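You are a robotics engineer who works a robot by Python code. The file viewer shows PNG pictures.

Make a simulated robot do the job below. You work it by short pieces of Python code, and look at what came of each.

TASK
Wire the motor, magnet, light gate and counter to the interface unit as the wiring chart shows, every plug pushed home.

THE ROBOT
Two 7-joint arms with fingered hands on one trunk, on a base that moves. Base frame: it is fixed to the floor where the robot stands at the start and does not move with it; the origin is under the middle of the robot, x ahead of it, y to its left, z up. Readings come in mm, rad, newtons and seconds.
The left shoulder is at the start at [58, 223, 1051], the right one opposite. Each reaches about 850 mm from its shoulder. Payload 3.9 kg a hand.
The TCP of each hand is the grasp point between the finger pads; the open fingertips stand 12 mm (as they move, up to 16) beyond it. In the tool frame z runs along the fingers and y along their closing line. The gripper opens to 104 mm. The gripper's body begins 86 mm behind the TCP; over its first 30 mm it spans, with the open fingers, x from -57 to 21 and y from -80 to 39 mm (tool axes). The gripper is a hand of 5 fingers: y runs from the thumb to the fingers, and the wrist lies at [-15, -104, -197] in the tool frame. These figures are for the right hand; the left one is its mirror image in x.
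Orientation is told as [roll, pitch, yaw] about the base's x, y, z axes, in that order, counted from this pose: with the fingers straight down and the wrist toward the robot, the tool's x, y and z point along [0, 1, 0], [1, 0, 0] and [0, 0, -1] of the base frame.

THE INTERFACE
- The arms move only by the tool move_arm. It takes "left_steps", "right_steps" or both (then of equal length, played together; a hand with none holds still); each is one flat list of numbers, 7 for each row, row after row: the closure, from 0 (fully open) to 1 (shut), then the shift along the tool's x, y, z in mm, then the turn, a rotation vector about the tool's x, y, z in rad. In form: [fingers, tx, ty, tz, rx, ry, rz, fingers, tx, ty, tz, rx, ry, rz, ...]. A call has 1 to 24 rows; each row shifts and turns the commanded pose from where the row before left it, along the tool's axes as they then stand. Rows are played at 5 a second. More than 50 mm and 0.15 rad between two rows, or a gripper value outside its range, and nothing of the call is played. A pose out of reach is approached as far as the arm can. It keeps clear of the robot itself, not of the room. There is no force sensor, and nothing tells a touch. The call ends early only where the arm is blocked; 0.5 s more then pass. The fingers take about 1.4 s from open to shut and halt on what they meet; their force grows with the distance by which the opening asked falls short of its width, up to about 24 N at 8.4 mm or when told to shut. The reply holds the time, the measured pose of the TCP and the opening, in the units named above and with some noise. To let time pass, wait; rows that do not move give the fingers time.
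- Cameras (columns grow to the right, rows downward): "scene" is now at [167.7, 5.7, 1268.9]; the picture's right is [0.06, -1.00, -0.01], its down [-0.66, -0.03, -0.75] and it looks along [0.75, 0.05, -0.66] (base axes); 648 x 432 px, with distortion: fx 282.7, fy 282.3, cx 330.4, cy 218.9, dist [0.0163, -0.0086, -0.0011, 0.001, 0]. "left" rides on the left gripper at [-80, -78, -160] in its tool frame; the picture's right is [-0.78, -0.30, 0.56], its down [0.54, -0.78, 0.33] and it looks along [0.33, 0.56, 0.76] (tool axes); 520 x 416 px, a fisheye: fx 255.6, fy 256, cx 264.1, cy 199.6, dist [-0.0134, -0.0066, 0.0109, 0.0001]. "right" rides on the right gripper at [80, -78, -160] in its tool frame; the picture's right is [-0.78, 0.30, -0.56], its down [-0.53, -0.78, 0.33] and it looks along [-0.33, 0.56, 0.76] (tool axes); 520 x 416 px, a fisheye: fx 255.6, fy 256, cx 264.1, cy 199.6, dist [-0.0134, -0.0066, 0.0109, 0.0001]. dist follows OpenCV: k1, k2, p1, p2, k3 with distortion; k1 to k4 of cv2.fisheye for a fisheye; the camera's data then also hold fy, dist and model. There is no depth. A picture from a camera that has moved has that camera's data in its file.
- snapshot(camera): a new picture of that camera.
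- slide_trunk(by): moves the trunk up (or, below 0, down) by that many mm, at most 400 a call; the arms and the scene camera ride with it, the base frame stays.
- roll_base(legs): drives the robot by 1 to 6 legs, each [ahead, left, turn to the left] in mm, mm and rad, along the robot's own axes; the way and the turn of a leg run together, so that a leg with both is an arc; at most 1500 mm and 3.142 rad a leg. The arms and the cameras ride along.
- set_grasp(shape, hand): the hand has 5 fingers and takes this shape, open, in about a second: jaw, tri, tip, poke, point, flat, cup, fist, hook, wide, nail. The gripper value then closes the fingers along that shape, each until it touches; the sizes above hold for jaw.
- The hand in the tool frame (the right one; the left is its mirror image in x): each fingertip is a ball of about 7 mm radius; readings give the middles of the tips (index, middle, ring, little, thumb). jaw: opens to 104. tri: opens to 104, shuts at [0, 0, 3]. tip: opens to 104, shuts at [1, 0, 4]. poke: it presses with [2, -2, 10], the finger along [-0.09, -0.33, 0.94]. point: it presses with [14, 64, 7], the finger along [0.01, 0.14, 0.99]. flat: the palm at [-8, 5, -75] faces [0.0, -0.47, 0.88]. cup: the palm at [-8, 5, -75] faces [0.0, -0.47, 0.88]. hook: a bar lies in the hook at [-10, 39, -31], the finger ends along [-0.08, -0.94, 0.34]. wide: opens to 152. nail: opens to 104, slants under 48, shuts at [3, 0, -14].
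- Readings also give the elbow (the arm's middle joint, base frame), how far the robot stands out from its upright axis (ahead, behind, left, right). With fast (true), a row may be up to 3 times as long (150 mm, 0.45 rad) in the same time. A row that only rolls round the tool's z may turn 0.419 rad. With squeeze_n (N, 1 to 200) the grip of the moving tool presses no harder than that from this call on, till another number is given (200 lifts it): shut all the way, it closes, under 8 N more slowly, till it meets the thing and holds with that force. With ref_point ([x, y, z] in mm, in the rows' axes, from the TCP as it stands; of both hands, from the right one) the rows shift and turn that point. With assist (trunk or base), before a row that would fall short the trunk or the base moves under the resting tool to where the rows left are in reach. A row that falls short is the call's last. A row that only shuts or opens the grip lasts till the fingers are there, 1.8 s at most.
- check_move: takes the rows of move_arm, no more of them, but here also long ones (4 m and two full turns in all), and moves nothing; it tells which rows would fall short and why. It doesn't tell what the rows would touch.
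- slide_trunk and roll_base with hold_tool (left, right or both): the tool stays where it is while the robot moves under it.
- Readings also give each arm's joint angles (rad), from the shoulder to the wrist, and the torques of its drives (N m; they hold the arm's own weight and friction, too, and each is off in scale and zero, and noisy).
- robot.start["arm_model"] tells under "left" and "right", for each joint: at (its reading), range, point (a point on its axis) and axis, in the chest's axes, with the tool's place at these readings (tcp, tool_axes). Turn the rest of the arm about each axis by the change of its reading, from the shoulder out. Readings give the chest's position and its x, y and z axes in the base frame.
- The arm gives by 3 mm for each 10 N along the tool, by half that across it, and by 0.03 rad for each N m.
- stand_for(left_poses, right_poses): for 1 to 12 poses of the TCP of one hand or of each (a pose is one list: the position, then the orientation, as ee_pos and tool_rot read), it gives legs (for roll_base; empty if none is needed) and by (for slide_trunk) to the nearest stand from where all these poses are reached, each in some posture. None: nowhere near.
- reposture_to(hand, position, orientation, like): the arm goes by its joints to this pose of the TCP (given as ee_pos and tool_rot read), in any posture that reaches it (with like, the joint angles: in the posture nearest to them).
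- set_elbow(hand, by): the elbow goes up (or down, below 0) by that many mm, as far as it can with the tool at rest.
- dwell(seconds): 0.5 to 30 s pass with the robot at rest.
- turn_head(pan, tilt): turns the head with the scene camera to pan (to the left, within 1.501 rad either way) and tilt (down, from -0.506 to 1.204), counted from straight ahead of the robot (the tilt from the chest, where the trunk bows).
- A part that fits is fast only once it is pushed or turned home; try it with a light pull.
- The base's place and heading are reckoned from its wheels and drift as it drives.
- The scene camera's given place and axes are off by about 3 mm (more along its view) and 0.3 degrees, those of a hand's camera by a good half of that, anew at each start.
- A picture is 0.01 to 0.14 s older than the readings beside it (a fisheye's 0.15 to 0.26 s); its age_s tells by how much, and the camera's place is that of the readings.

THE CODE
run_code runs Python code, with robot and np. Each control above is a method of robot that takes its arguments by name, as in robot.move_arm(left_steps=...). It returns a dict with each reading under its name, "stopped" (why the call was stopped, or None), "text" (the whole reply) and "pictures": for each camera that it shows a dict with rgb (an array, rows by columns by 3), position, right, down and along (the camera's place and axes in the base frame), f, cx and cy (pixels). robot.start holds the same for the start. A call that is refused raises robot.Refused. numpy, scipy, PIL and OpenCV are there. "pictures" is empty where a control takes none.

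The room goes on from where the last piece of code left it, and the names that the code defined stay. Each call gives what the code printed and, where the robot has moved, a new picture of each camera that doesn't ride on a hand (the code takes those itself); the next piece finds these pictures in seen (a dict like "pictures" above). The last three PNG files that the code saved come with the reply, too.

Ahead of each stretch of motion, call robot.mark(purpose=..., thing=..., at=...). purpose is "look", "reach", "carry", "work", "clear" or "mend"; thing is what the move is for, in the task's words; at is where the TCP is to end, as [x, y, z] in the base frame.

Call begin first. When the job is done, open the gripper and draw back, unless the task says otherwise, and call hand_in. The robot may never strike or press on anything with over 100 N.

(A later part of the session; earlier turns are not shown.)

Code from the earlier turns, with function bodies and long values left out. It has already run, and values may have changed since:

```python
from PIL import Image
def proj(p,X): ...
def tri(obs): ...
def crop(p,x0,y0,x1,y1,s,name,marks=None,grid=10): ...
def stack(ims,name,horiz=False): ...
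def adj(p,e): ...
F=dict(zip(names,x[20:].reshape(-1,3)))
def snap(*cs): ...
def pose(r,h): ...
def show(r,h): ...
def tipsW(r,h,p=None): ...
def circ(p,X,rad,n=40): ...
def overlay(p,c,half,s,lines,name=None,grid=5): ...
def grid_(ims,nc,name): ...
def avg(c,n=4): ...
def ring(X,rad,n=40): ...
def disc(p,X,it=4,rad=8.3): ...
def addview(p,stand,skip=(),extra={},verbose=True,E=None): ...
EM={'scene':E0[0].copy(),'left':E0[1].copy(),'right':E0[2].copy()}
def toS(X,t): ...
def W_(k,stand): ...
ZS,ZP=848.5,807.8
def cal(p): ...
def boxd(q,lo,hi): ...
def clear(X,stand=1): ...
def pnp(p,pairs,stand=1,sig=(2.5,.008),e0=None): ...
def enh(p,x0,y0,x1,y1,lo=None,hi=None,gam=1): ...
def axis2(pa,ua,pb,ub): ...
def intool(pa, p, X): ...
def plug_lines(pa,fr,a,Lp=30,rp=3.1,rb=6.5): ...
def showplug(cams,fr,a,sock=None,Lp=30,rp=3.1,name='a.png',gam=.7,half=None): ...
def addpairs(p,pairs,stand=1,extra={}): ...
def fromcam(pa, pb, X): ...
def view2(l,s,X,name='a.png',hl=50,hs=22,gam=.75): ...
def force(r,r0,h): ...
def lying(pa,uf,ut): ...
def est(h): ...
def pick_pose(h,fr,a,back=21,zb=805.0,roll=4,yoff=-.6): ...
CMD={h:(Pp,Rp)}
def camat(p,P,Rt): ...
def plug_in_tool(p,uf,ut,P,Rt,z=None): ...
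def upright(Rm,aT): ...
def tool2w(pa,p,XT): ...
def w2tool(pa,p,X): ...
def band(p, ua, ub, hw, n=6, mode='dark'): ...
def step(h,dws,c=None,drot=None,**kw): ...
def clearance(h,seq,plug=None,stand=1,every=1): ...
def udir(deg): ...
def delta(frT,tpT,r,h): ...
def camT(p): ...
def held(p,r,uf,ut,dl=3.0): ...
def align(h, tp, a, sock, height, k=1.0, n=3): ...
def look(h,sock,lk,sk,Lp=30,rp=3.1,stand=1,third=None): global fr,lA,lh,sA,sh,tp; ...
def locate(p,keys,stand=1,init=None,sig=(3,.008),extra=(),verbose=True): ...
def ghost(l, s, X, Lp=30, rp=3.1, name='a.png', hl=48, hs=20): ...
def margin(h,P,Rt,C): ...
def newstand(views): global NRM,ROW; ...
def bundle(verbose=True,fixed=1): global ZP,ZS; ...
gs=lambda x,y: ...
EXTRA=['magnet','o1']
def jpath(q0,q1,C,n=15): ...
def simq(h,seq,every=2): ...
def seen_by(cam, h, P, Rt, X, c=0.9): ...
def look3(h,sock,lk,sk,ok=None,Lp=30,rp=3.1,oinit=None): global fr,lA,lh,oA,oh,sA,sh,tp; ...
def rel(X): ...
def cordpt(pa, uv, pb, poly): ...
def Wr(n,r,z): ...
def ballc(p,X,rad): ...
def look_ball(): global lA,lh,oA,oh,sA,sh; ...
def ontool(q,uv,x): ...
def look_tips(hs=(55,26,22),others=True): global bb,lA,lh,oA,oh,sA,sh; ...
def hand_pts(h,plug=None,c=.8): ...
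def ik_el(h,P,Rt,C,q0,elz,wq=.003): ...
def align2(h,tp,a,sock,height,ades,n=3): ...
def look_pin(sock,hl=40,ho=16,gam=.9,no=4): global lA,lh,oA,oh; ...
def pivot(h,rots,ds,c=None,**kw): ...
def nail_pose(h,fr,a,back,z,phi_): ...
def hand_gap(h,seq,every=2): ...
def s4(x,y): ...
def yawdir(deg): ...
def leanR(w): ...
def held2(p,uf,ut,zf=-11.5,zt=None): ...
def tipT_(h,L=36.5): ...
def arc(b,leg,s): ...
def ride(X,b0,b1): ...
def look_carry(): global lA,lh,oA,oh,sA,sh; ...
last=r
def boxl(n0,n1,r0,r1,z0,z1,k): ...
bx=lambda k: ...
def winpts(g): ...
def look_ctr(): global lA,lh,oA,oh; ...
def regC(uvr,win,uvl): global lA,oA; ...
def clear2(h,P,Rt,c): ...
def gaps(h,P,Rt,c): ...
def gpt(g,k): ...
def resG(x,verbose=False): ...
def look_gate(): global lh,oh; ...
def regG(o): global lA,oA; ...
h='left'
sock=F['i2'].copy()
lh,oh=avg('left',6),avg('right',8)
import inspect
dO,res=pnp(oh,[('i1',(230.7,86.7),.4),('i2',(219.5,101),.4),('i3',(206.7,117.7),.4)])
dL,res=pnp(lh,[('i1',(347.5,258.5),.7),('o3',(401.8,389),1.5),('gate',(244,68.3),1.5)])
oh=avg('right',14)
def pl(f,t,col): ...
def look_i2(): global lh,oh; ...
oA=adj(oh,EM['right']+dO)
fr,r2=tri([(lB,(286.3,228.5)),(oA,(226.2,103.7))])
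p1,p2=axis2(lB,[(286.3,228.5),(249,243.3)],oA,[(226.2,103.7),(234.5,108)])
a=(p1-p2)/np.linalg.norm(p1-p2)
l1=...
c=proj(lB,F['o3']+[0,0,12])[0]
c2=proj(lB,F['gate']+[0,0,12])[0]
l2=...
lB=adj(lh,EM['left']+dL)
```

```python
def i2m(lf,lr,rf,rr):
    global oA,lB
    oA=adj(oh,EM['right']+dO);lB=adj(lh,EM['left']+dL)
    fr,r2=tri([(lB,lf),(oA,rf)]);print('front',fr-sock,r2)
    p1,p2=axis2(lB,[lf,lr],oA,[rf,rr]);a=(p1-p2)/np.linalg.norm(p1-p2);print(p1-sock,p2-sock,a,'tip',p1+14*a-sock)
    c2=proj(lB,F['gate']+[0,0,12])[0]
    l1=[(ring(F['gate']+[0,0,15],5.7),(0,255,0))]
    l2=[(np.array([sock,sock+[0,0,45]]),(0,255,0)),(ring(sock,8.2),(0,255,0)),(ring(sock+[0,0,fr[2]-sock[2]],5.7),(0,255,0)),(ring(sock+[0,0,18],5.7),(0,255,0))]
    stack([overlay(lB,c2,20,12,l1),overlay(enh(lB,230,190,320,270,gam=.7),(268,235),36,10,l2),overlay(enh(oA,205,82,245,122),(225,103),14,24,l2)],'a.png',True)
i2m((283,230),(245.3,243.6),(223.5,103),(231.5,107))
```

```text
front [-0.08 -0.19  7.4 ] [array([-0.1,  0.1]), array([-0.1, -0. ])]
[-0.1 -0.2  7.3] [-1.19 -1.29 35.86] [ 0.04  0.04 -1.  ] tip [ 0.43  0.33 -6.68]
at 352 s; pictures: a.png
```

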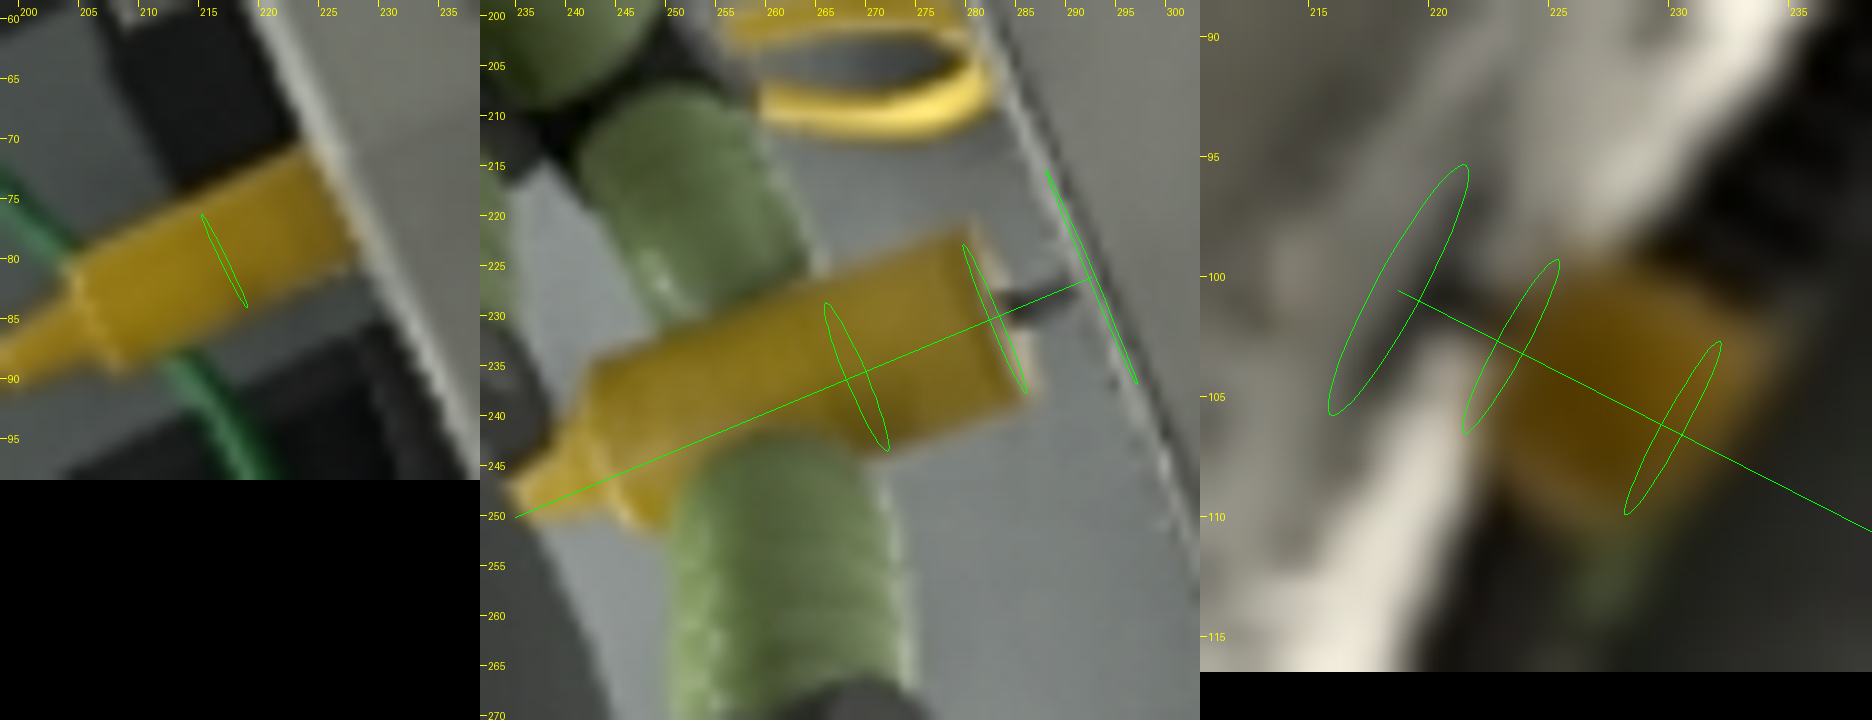

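```python
r=step(h,[[.4,.6,-2],[.2,.4,-2.5],[0,0,-2.5],[0,0,-1.5]],c=1,squeeze_n=200)
look_i2()
lB=adj(lh,EM['left']+dL);print('pinch',tool2w(lB,lh,np.array([-2.6,-1.9,-14.3]))-sock)
```

```text
moved [-1.3  0.5 -2.9] asked [ 0.6  1.  -8.5] lag [-2.64 -0.82 13.39] F [  4.41  -1.23 -16.  ]
t 353.2 left pos [822.9, -57.1, 866.8] rot [1.265, -0.007, -1.479] w 8.6 tips [-4.3, 9.7, -15.0] [-0.1, -12.1, -15.6] 
 q [1.513, 0.852, -1.634, 1.735, -0.026, -0.316, 0.108] tau [3.13, 1.79, -1.89, -1.15, 1.16, -0.46, 0.3] el [433.7, 249.8, 1001.8] chest [170.3, -206.2, 1060.7]
pinch [-1.85  0.8  20.6 ]
at 353 s; pictures: scene, a.png
```

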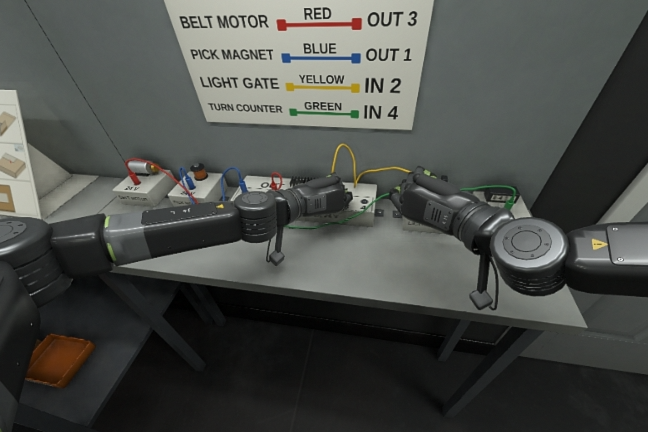

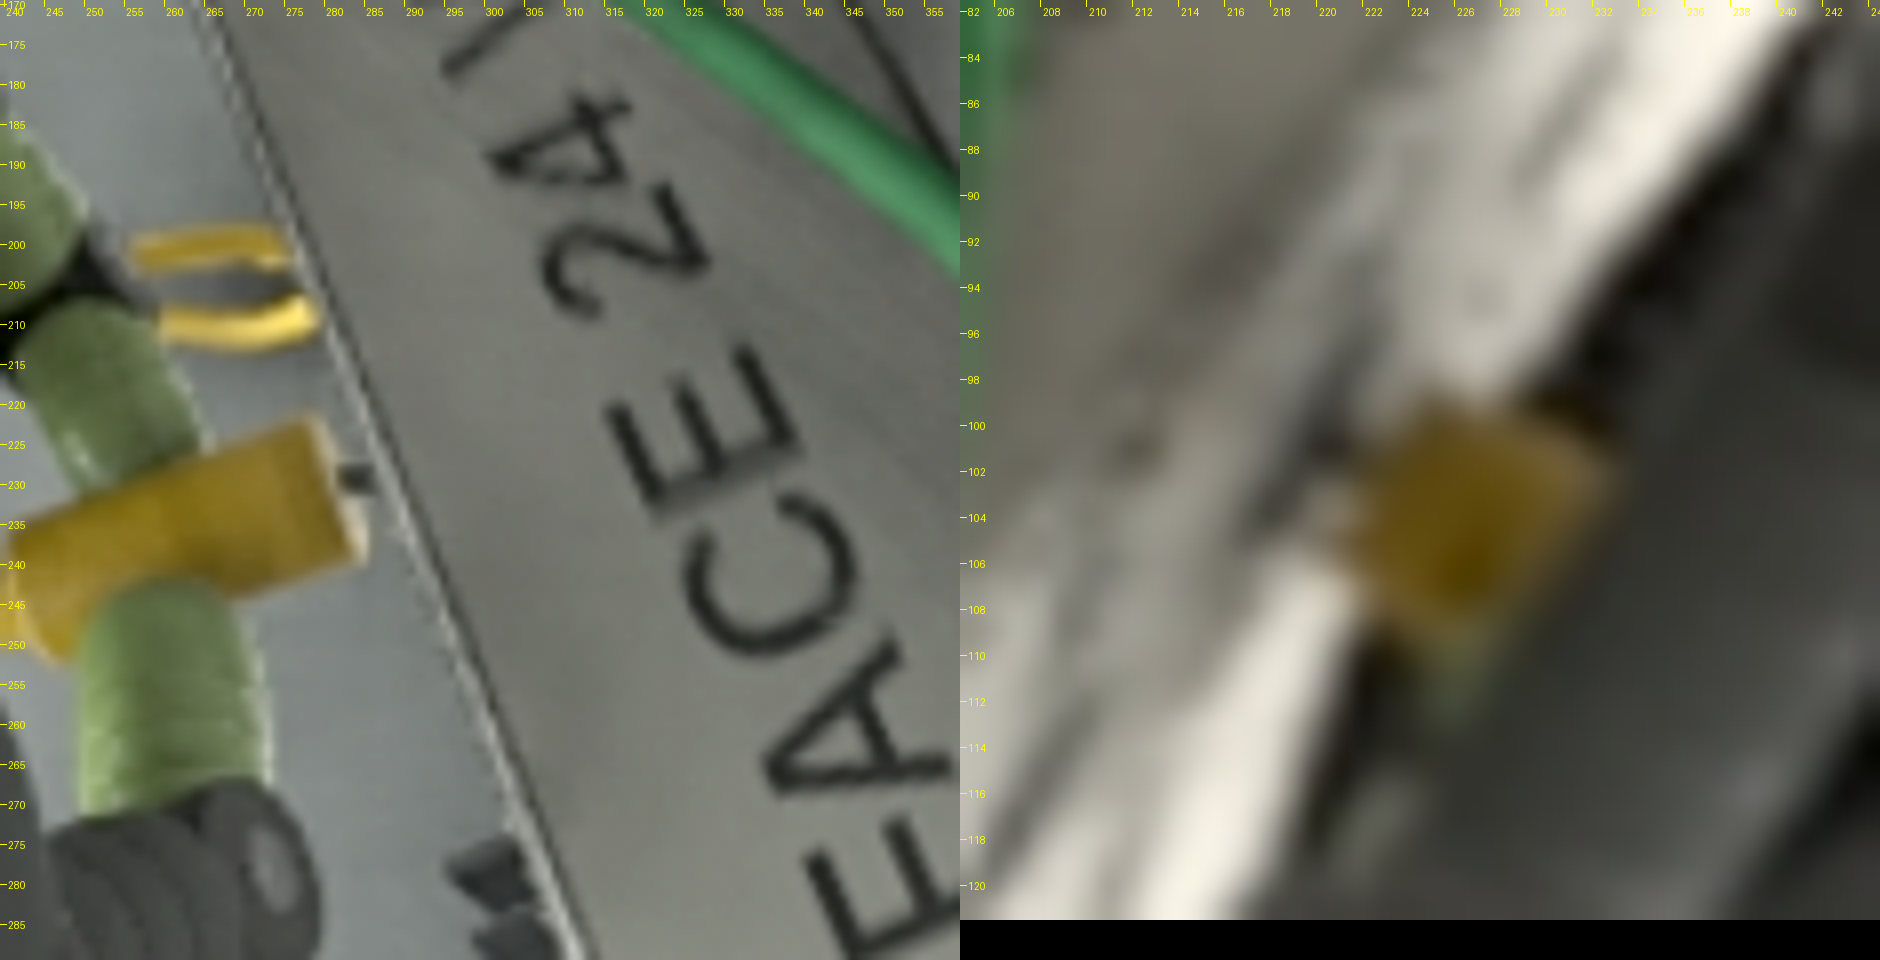

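```python
i2m((281.3,230.2),(243.6,244),(222.3,102.3),(230.3,106.2))
clearance(h,[(pose(last,h)[0],pose(last,h)[1],1),(pose(last,h)[0]-[0,0,6],pose(last,h)[1],1)])
print(lB['position'])
```

```text
front [-1.39  0.84  4.42] [array([-0.6,  0.4]), array([-0.4, -0.1])]
[-1.52  0.78  3.9 ] [-2.79 -0.15 32.38] [ 0.04  0.03 -1.  ] tip [ -0.9    1.23 -10.08]
0 [823. -57. 867.] 1 [(10.7, 'cam', 'table'), (10.7, 'ipT', 'iface'), (12.7, 'tipT', 'iface')]
1 [823. -57. 861.] 1 [(4.7, 'cam', 'table'), (4.7, 'ipT', 'iface'), (6.7, 'tipT', 'iface')]
[640.63   7.8  837.08]
at 353 s; pictures: a.png
```

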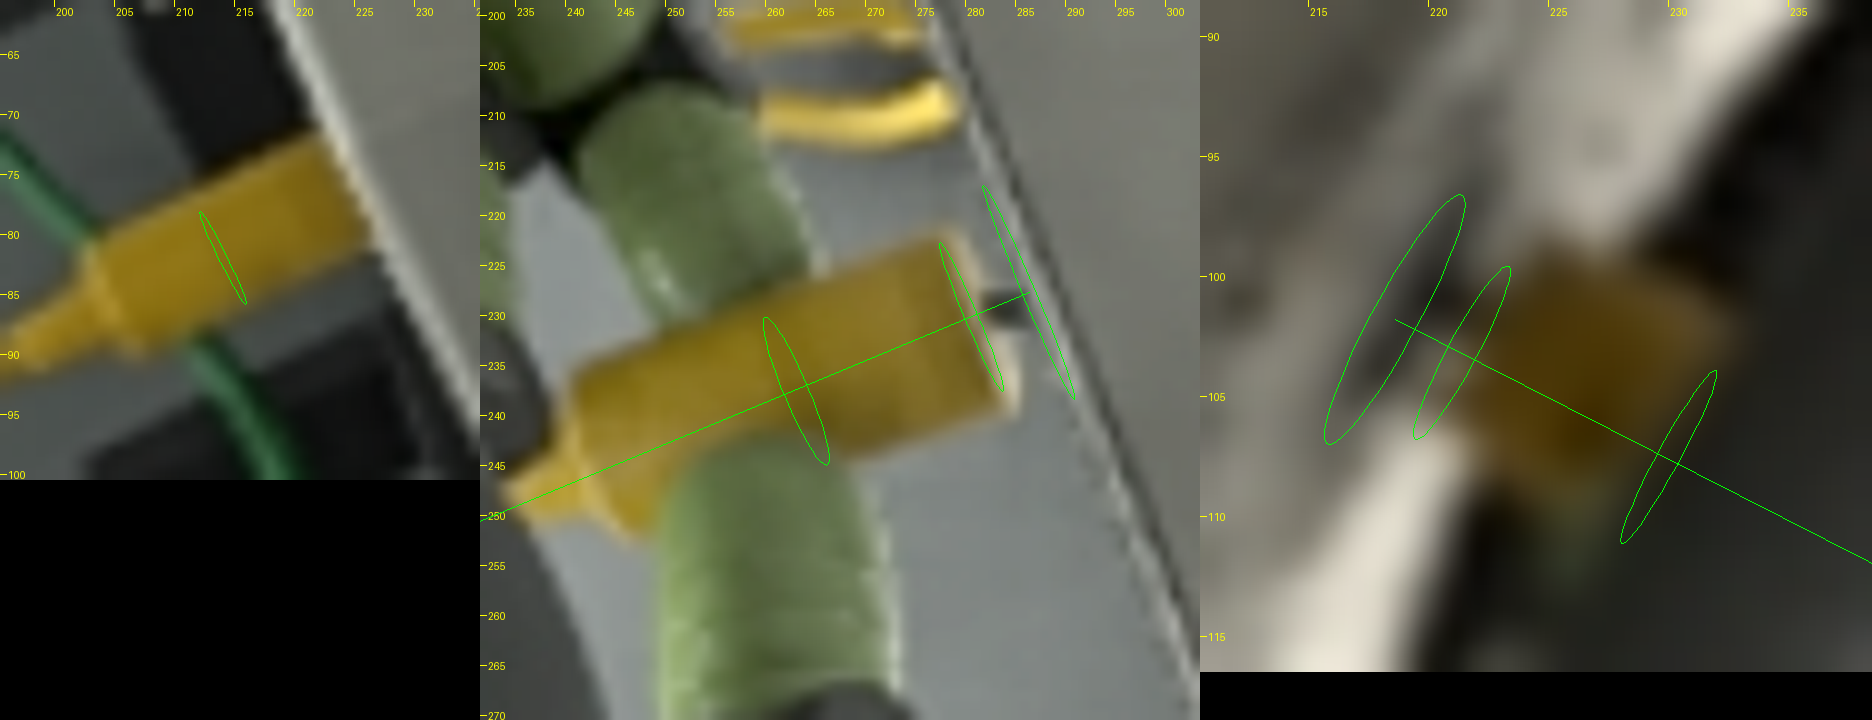

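```python
r=step(h,[[.4,.8,-.8],[.3,.5,-1.7],[0,0,-2],[0,0,-1]],c=1,squeeze_n=200)
look_i2()
lB=adj(lh,EM['left']+dL);print('pinch',tool2w(lB,lh,np.array([-2.6,-1.9,-14.3]))-sock)
```

```text
moved [ 1.3  0.7 -3.9] asked [ 0.7  1.3 -5.5] lag [-2.04 -1.42 14.99] F [  5.5   -1.4  -17.13]
t 354.1 left pos [824.2, -56.4, 862.9] rot [1.265, -0.009, -1.479] w 9.2 tips [-4.3, 9.7, -15.0] [-0.1, -12.1, -15.6] 
 q [1.492, 0.85, -1.62, 1.726, -0.042, -0.309, 0.112] tau [2.55, 1.6, -2.21, -1.49, 1.22, -0.55, 0.3] el [433.2, 249.0, 998.6] chest [170.1, -206.3, 1060.8]
pinch [-0.98  1.61 16.25]
at 354 s; pictures: scene, a.png
```

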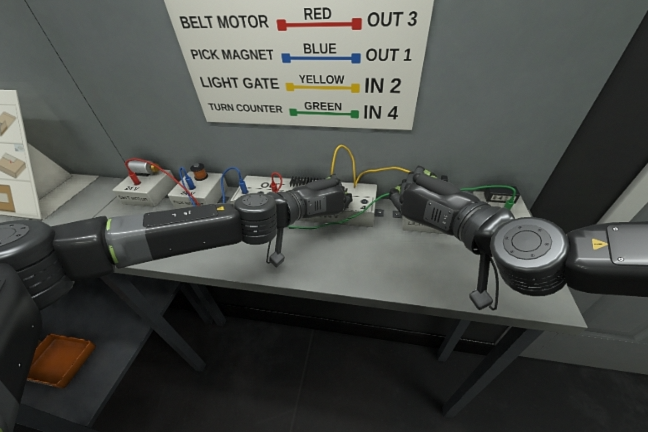

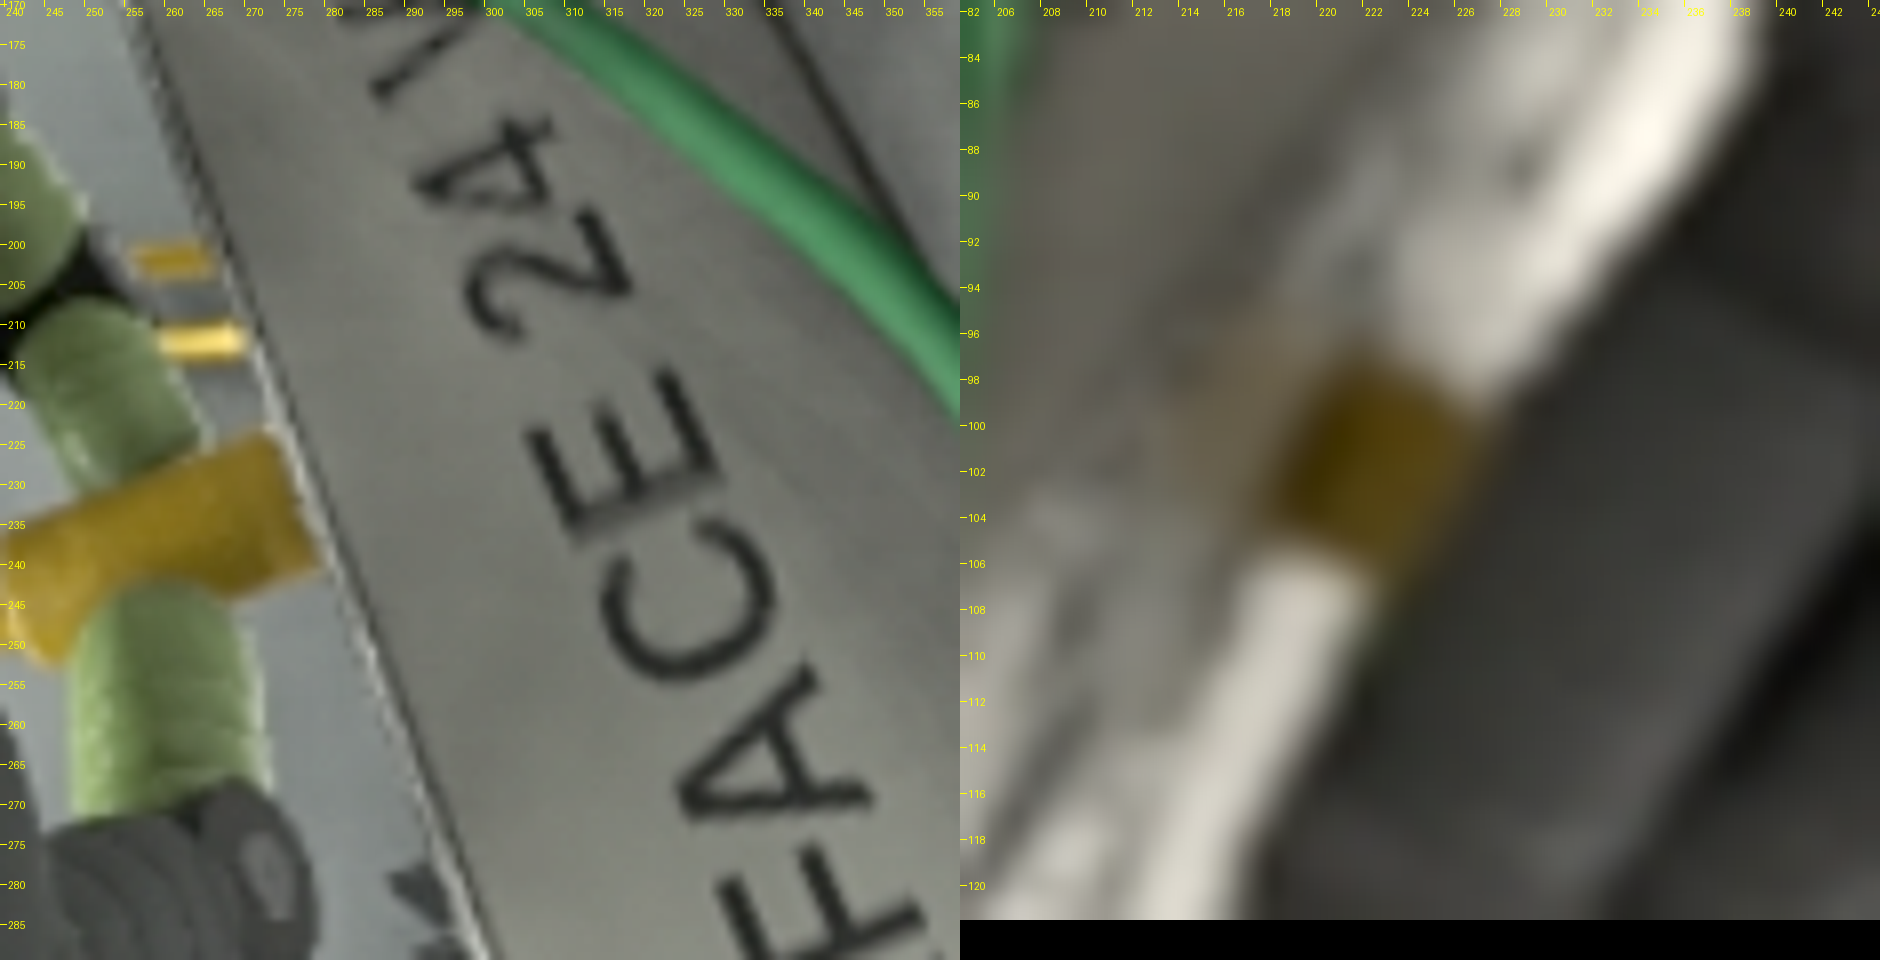

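```python
oh_prev=oh
r=step(h,[[0,0,-1.5],[0,0,-1.5]],c=1,squeeze_n=200)
look_i2()
lB=adj(lh,EM['left']+dL);print('pinch',tool2w(lB,lh,np.array([-2.6,-1.9,-14.3]))-sock)
```

```text
moved [-0.1  0.4 -2.1] asked [ 0.  0. -3.] lag [-2.14 -1.02 15.89] F [  3.59  -0.23 -18.41]
t 354.9 left pos [824.1, -56.0, 860.8] rot [1.265, -0.009, -1.479] w 9.3 tips [-4.3, 9.7, -15.0] [0.7, -11.7, -16.9] 
 q [1.482, 0.848, -1.611, 1.723, -0.051, -0.307, 0.113] tau [1.49, 1.94, -3.26, -1.42, 1.42, -0.66, 0.33] el [431.2, 250.8, 999.0] chest [169.1, -207.4, 1060.7]
pinch [-0.58  0.33 16.05]
at 355 s; pictures: scene, a.png
```

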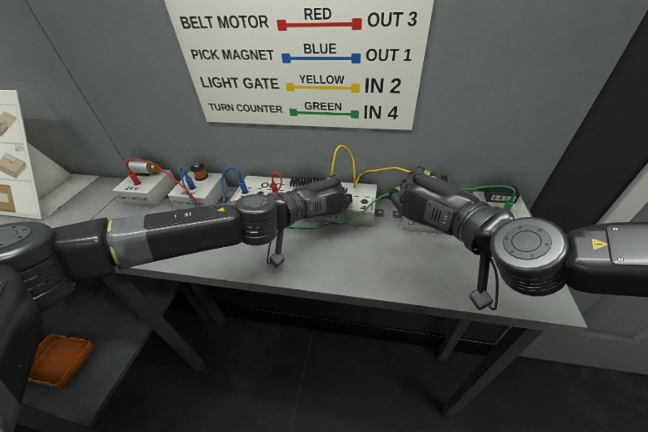

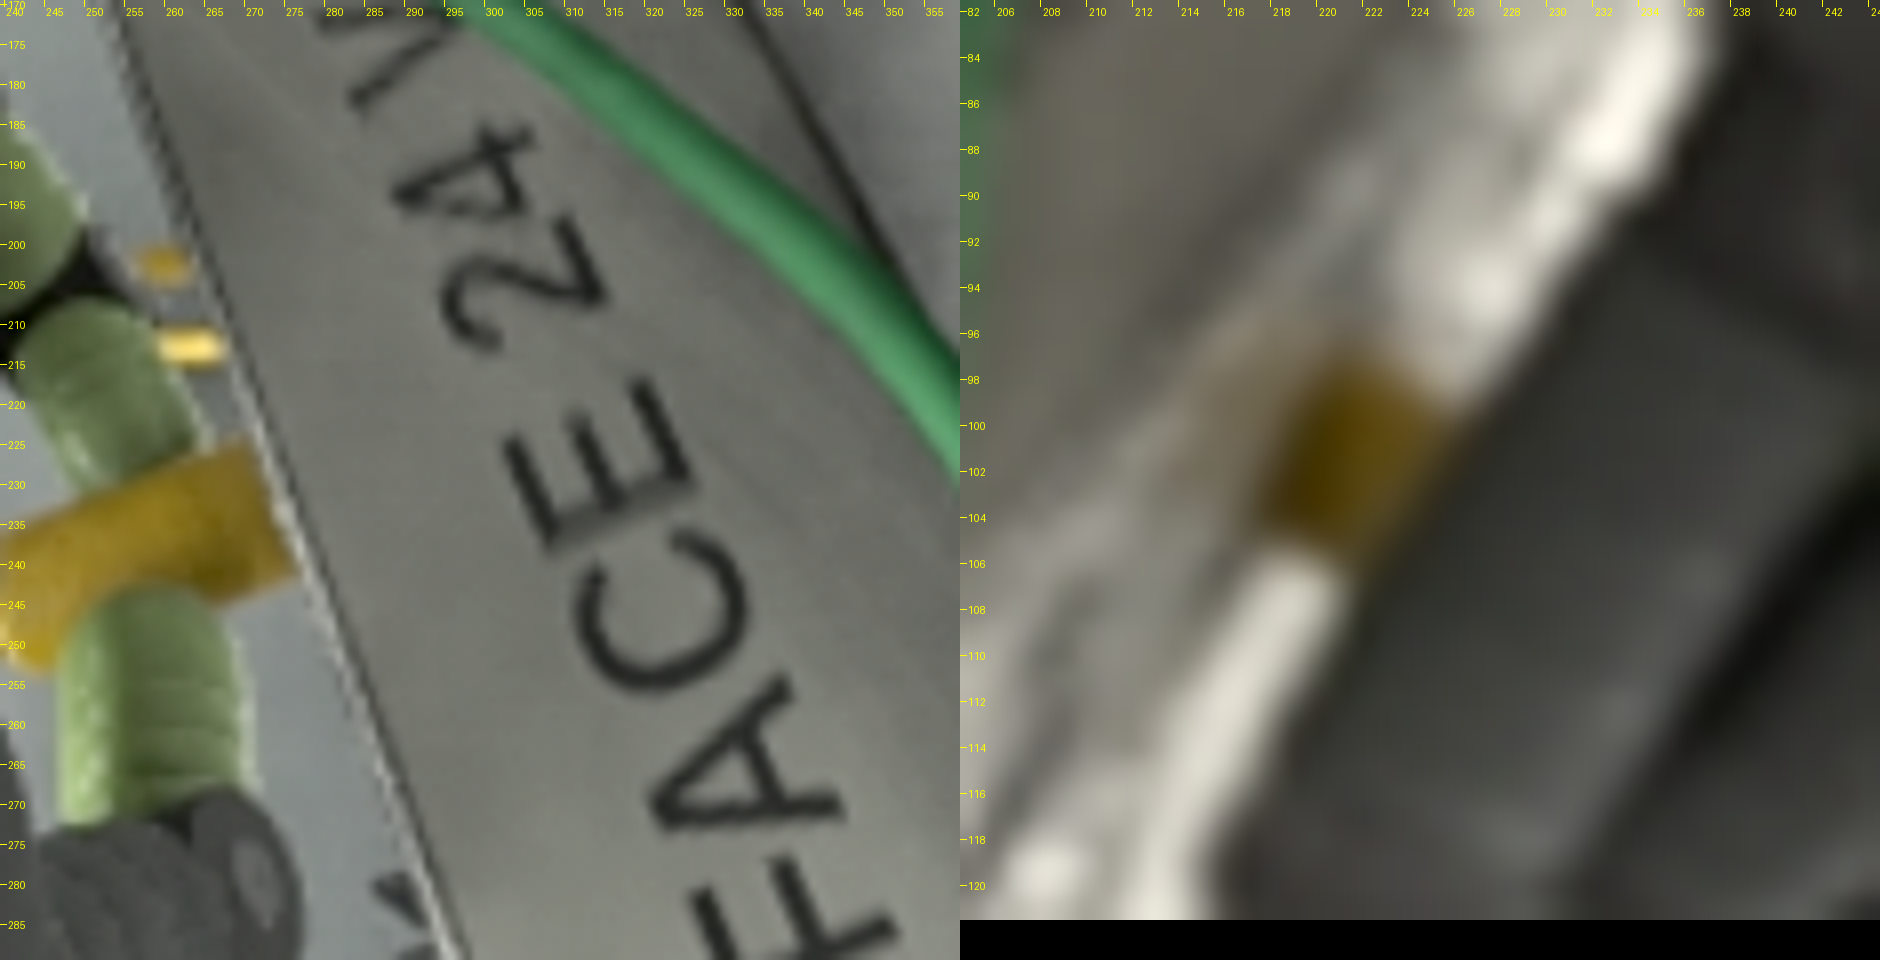

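```python
def hts(q,socks,s=9,half=32):
    ims=[]
    for X in socks:
        c=proj(q,X+[0,0,15])[0];sc=np.linalg.norm(proj(q,X+[0,0,30])[0]-proj(q,X)[0]);hf=int(sc*.9)+2
        e=[(np.array([Wr(-35.5,rel(X)[1]+d,ZS) for d in np.linspace(-60,60,13)]),(255,0,255))]
        ims.append(overlay(enh(q,int(c[0])-hf,max(0,int(c[1])-hf),int(c[0])+hf,int(c[1])+hf,gam=.7),c,hf,int(900/2/hf),[(ring(X+[0,0,z],6.2),(0,255,0)) for z in (0,30)]+e))
    stack(ims,'a.png',True)
hts(lB,[F['i2'],F['gate']])
```

```text
at 355 s; pictures: a.png
```

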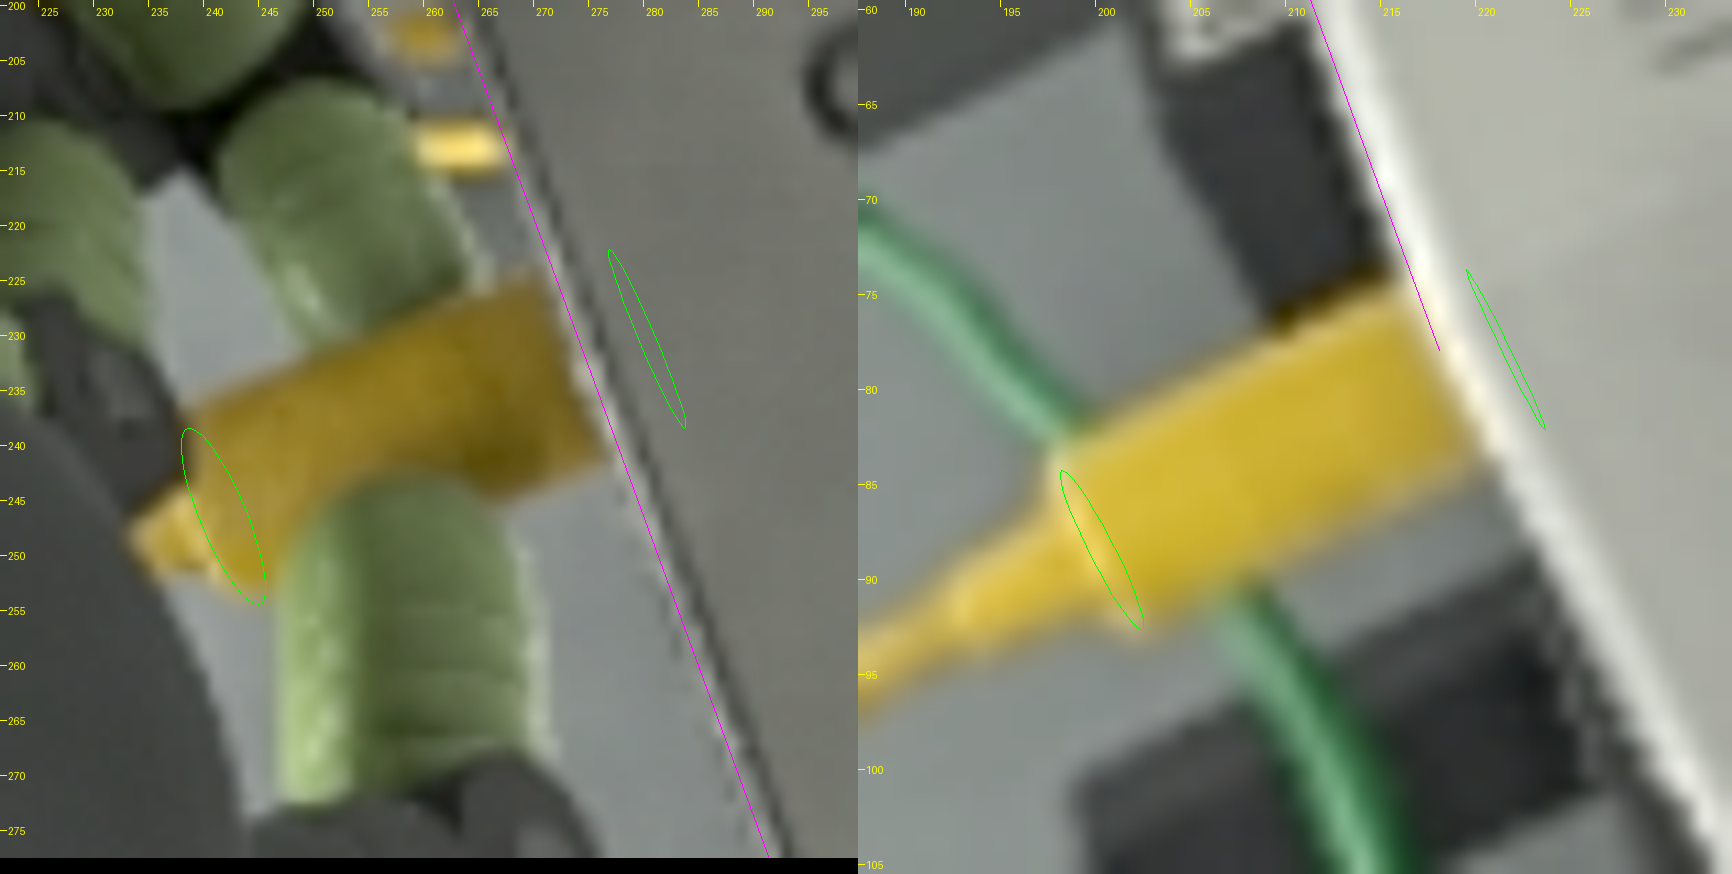

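```python
robot.mark(purpose='work',thing='light pull on the yellow plug in IN 2',at=[float(x) for x in CMD[h][0]+[-1.5,-.8,21]])
r=step(h,[[-.6,-.3,5],[-.6,-.3,5],[-.3,-.2,3]],c=1,squeeze_n=200)
r=step(h,[[0,0,2.5],[0,0,3],[0,0,2.5]],c=1,squeeze_n=5)
look_i2()
lB=adj(lh,EM['left']+dL);print('pinch',tool2w(lB,lh,np.array([-2.6,-1.9,-14.3]))-sock)
import shutil;shutil.copy('a.png','b.png');hts(lB,[F['i2'],F['gate']])
```

```text
moved [-0.7  0.9 -0.9] asked [-1.5 -0.8 13. ] lag [-1.34  0.68  1.99] F [ 1.03  0.23 -3.3 ]
t 355.8 left pos [823.4, -55.1, 859.9] rot [1.255, -0.007, -1.479] w 8.6 tips [-4.3, 9.7, -15.0] [0.7, -11.7, -16.9] 
 q [1.506, 0.853, -1.634, 1.74, -0.023, -0.321, 0.105] tau [10.34, 2.07, 3.14, 0.26, -0.07, -0.35, -0.12] el [433.9, 249.4, 1004.3] chest [172.1, -205.7, 1060.3]
moved [-0.9 -1.3  5.6] asked [0. 0. 8.] lag [-2.24 -0.62 -0.41] F [ 3.1  -0.41  4.08]
t 356.9 left pos [822.5, -56.4, 865.5] rot [1.256, -0.003, -1.478] w 8.0 tips [-4.0, 10.5, -13.9] [-2.3, -13.1, -15.0] 
 q [1.527, 0.859, -1.646, 1.751, -0.005, -0.326, 0.096] tau [15.67, 2.02, 6.97, 0.24, -0.92, -0.28, -0.28] el [432.3, 254.8, 1006.3] chest [174.8, -206.8, 1060.4]
pinch [-1.87  1.25 19.64]
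at 357 s; pictures: scene, b.png, a.png
```

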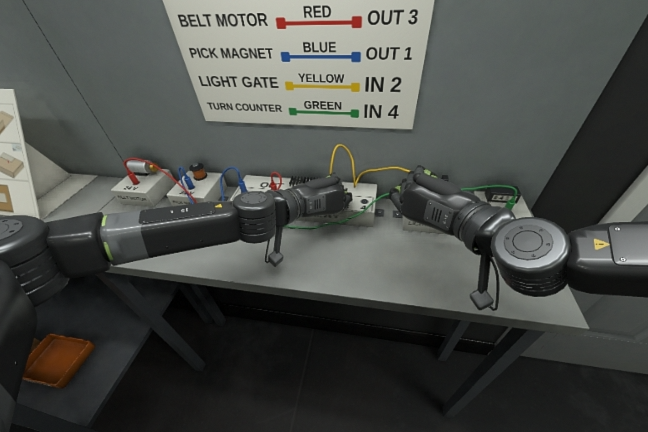

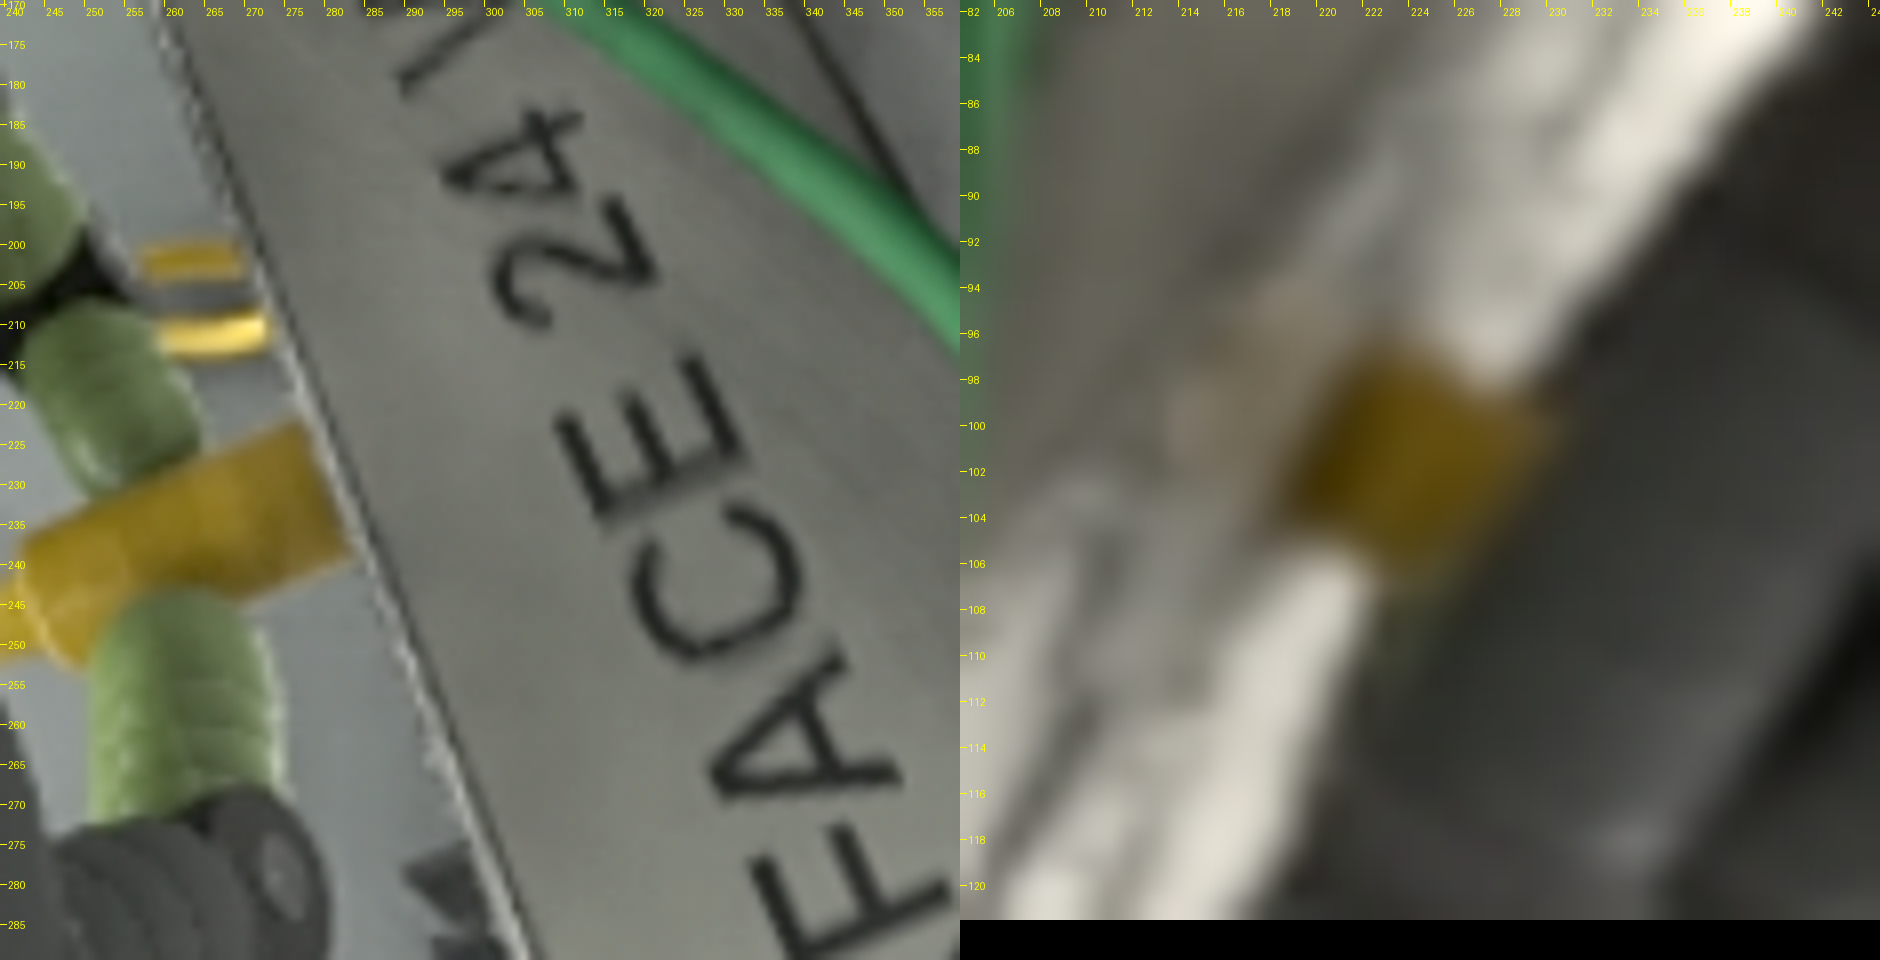

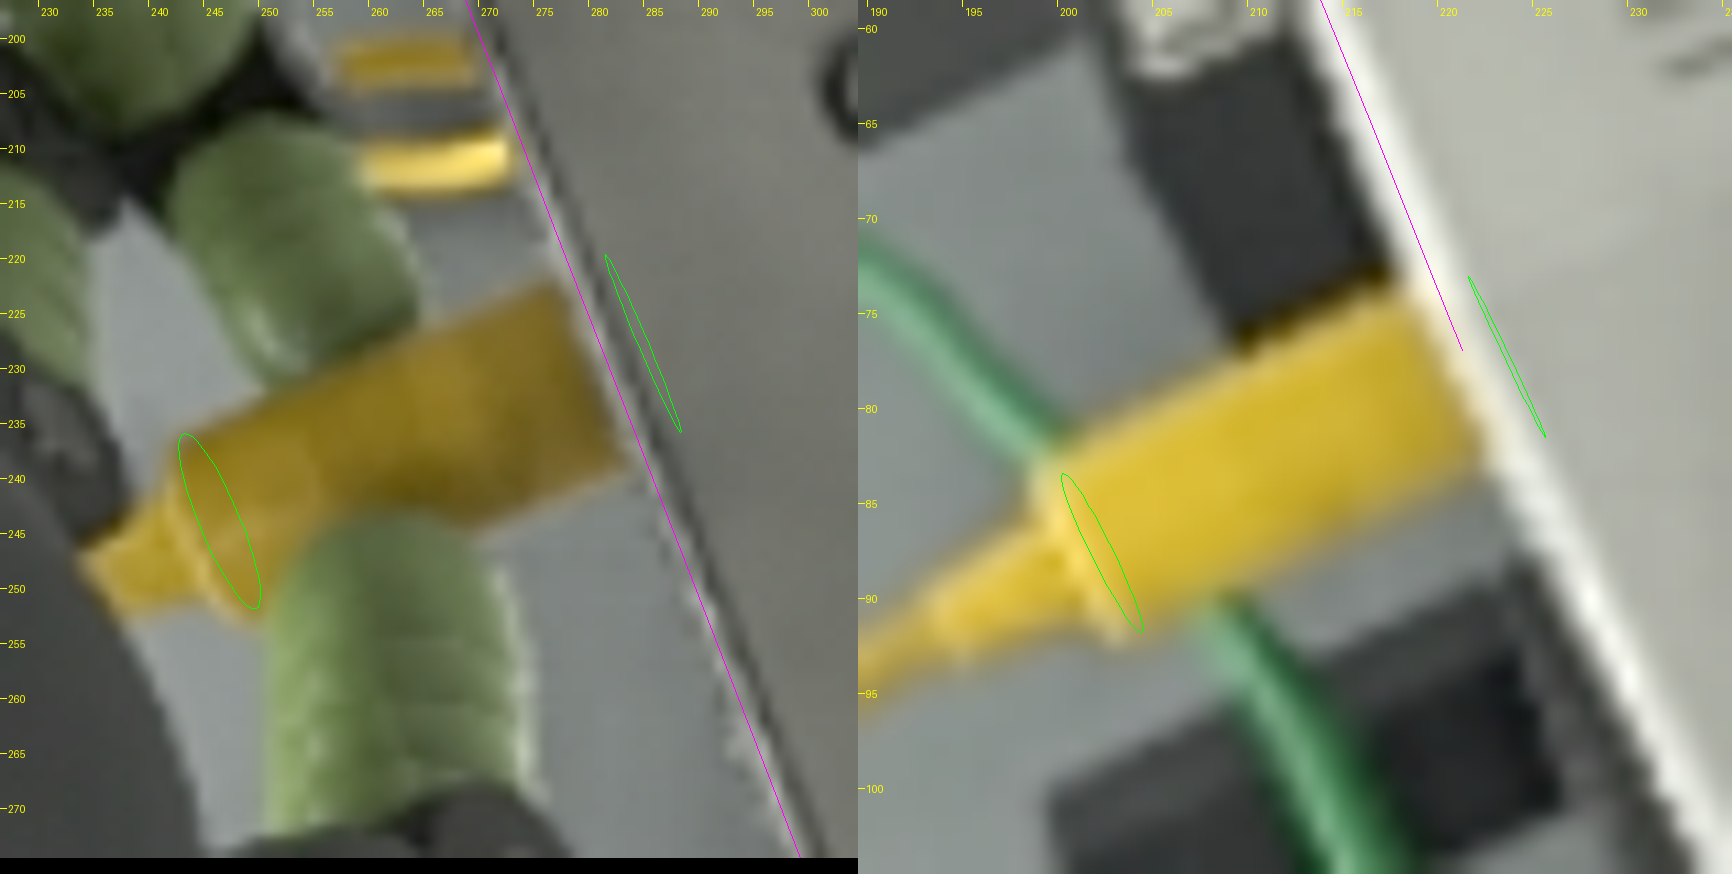

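```python
EXTRA.append('i2')
sc=avg('scene',6);ll=avg('left',3);rr=avg('right',3)
crop(enh(sc,150,130,450,280,gam=.8),150,130,450,280,6,'a.png',grid=10)
stack([Image.fromarray(ll['rgb']).resize((936,749),Image.BICUBIC),Image.fromarray(rr['rgb']).resize((936,749),Image.BICUBIC)],'b.png',True)
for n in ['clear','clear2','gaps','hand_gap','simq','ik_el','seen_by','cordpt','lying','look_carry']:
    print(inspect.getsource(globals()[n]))
```

```text
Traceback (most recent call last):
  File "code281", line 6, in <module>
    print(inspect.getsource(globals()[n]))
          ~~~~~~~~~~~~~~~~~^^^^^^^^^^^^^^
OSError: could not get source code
at 357 s; pictures: a.png, b.png
```

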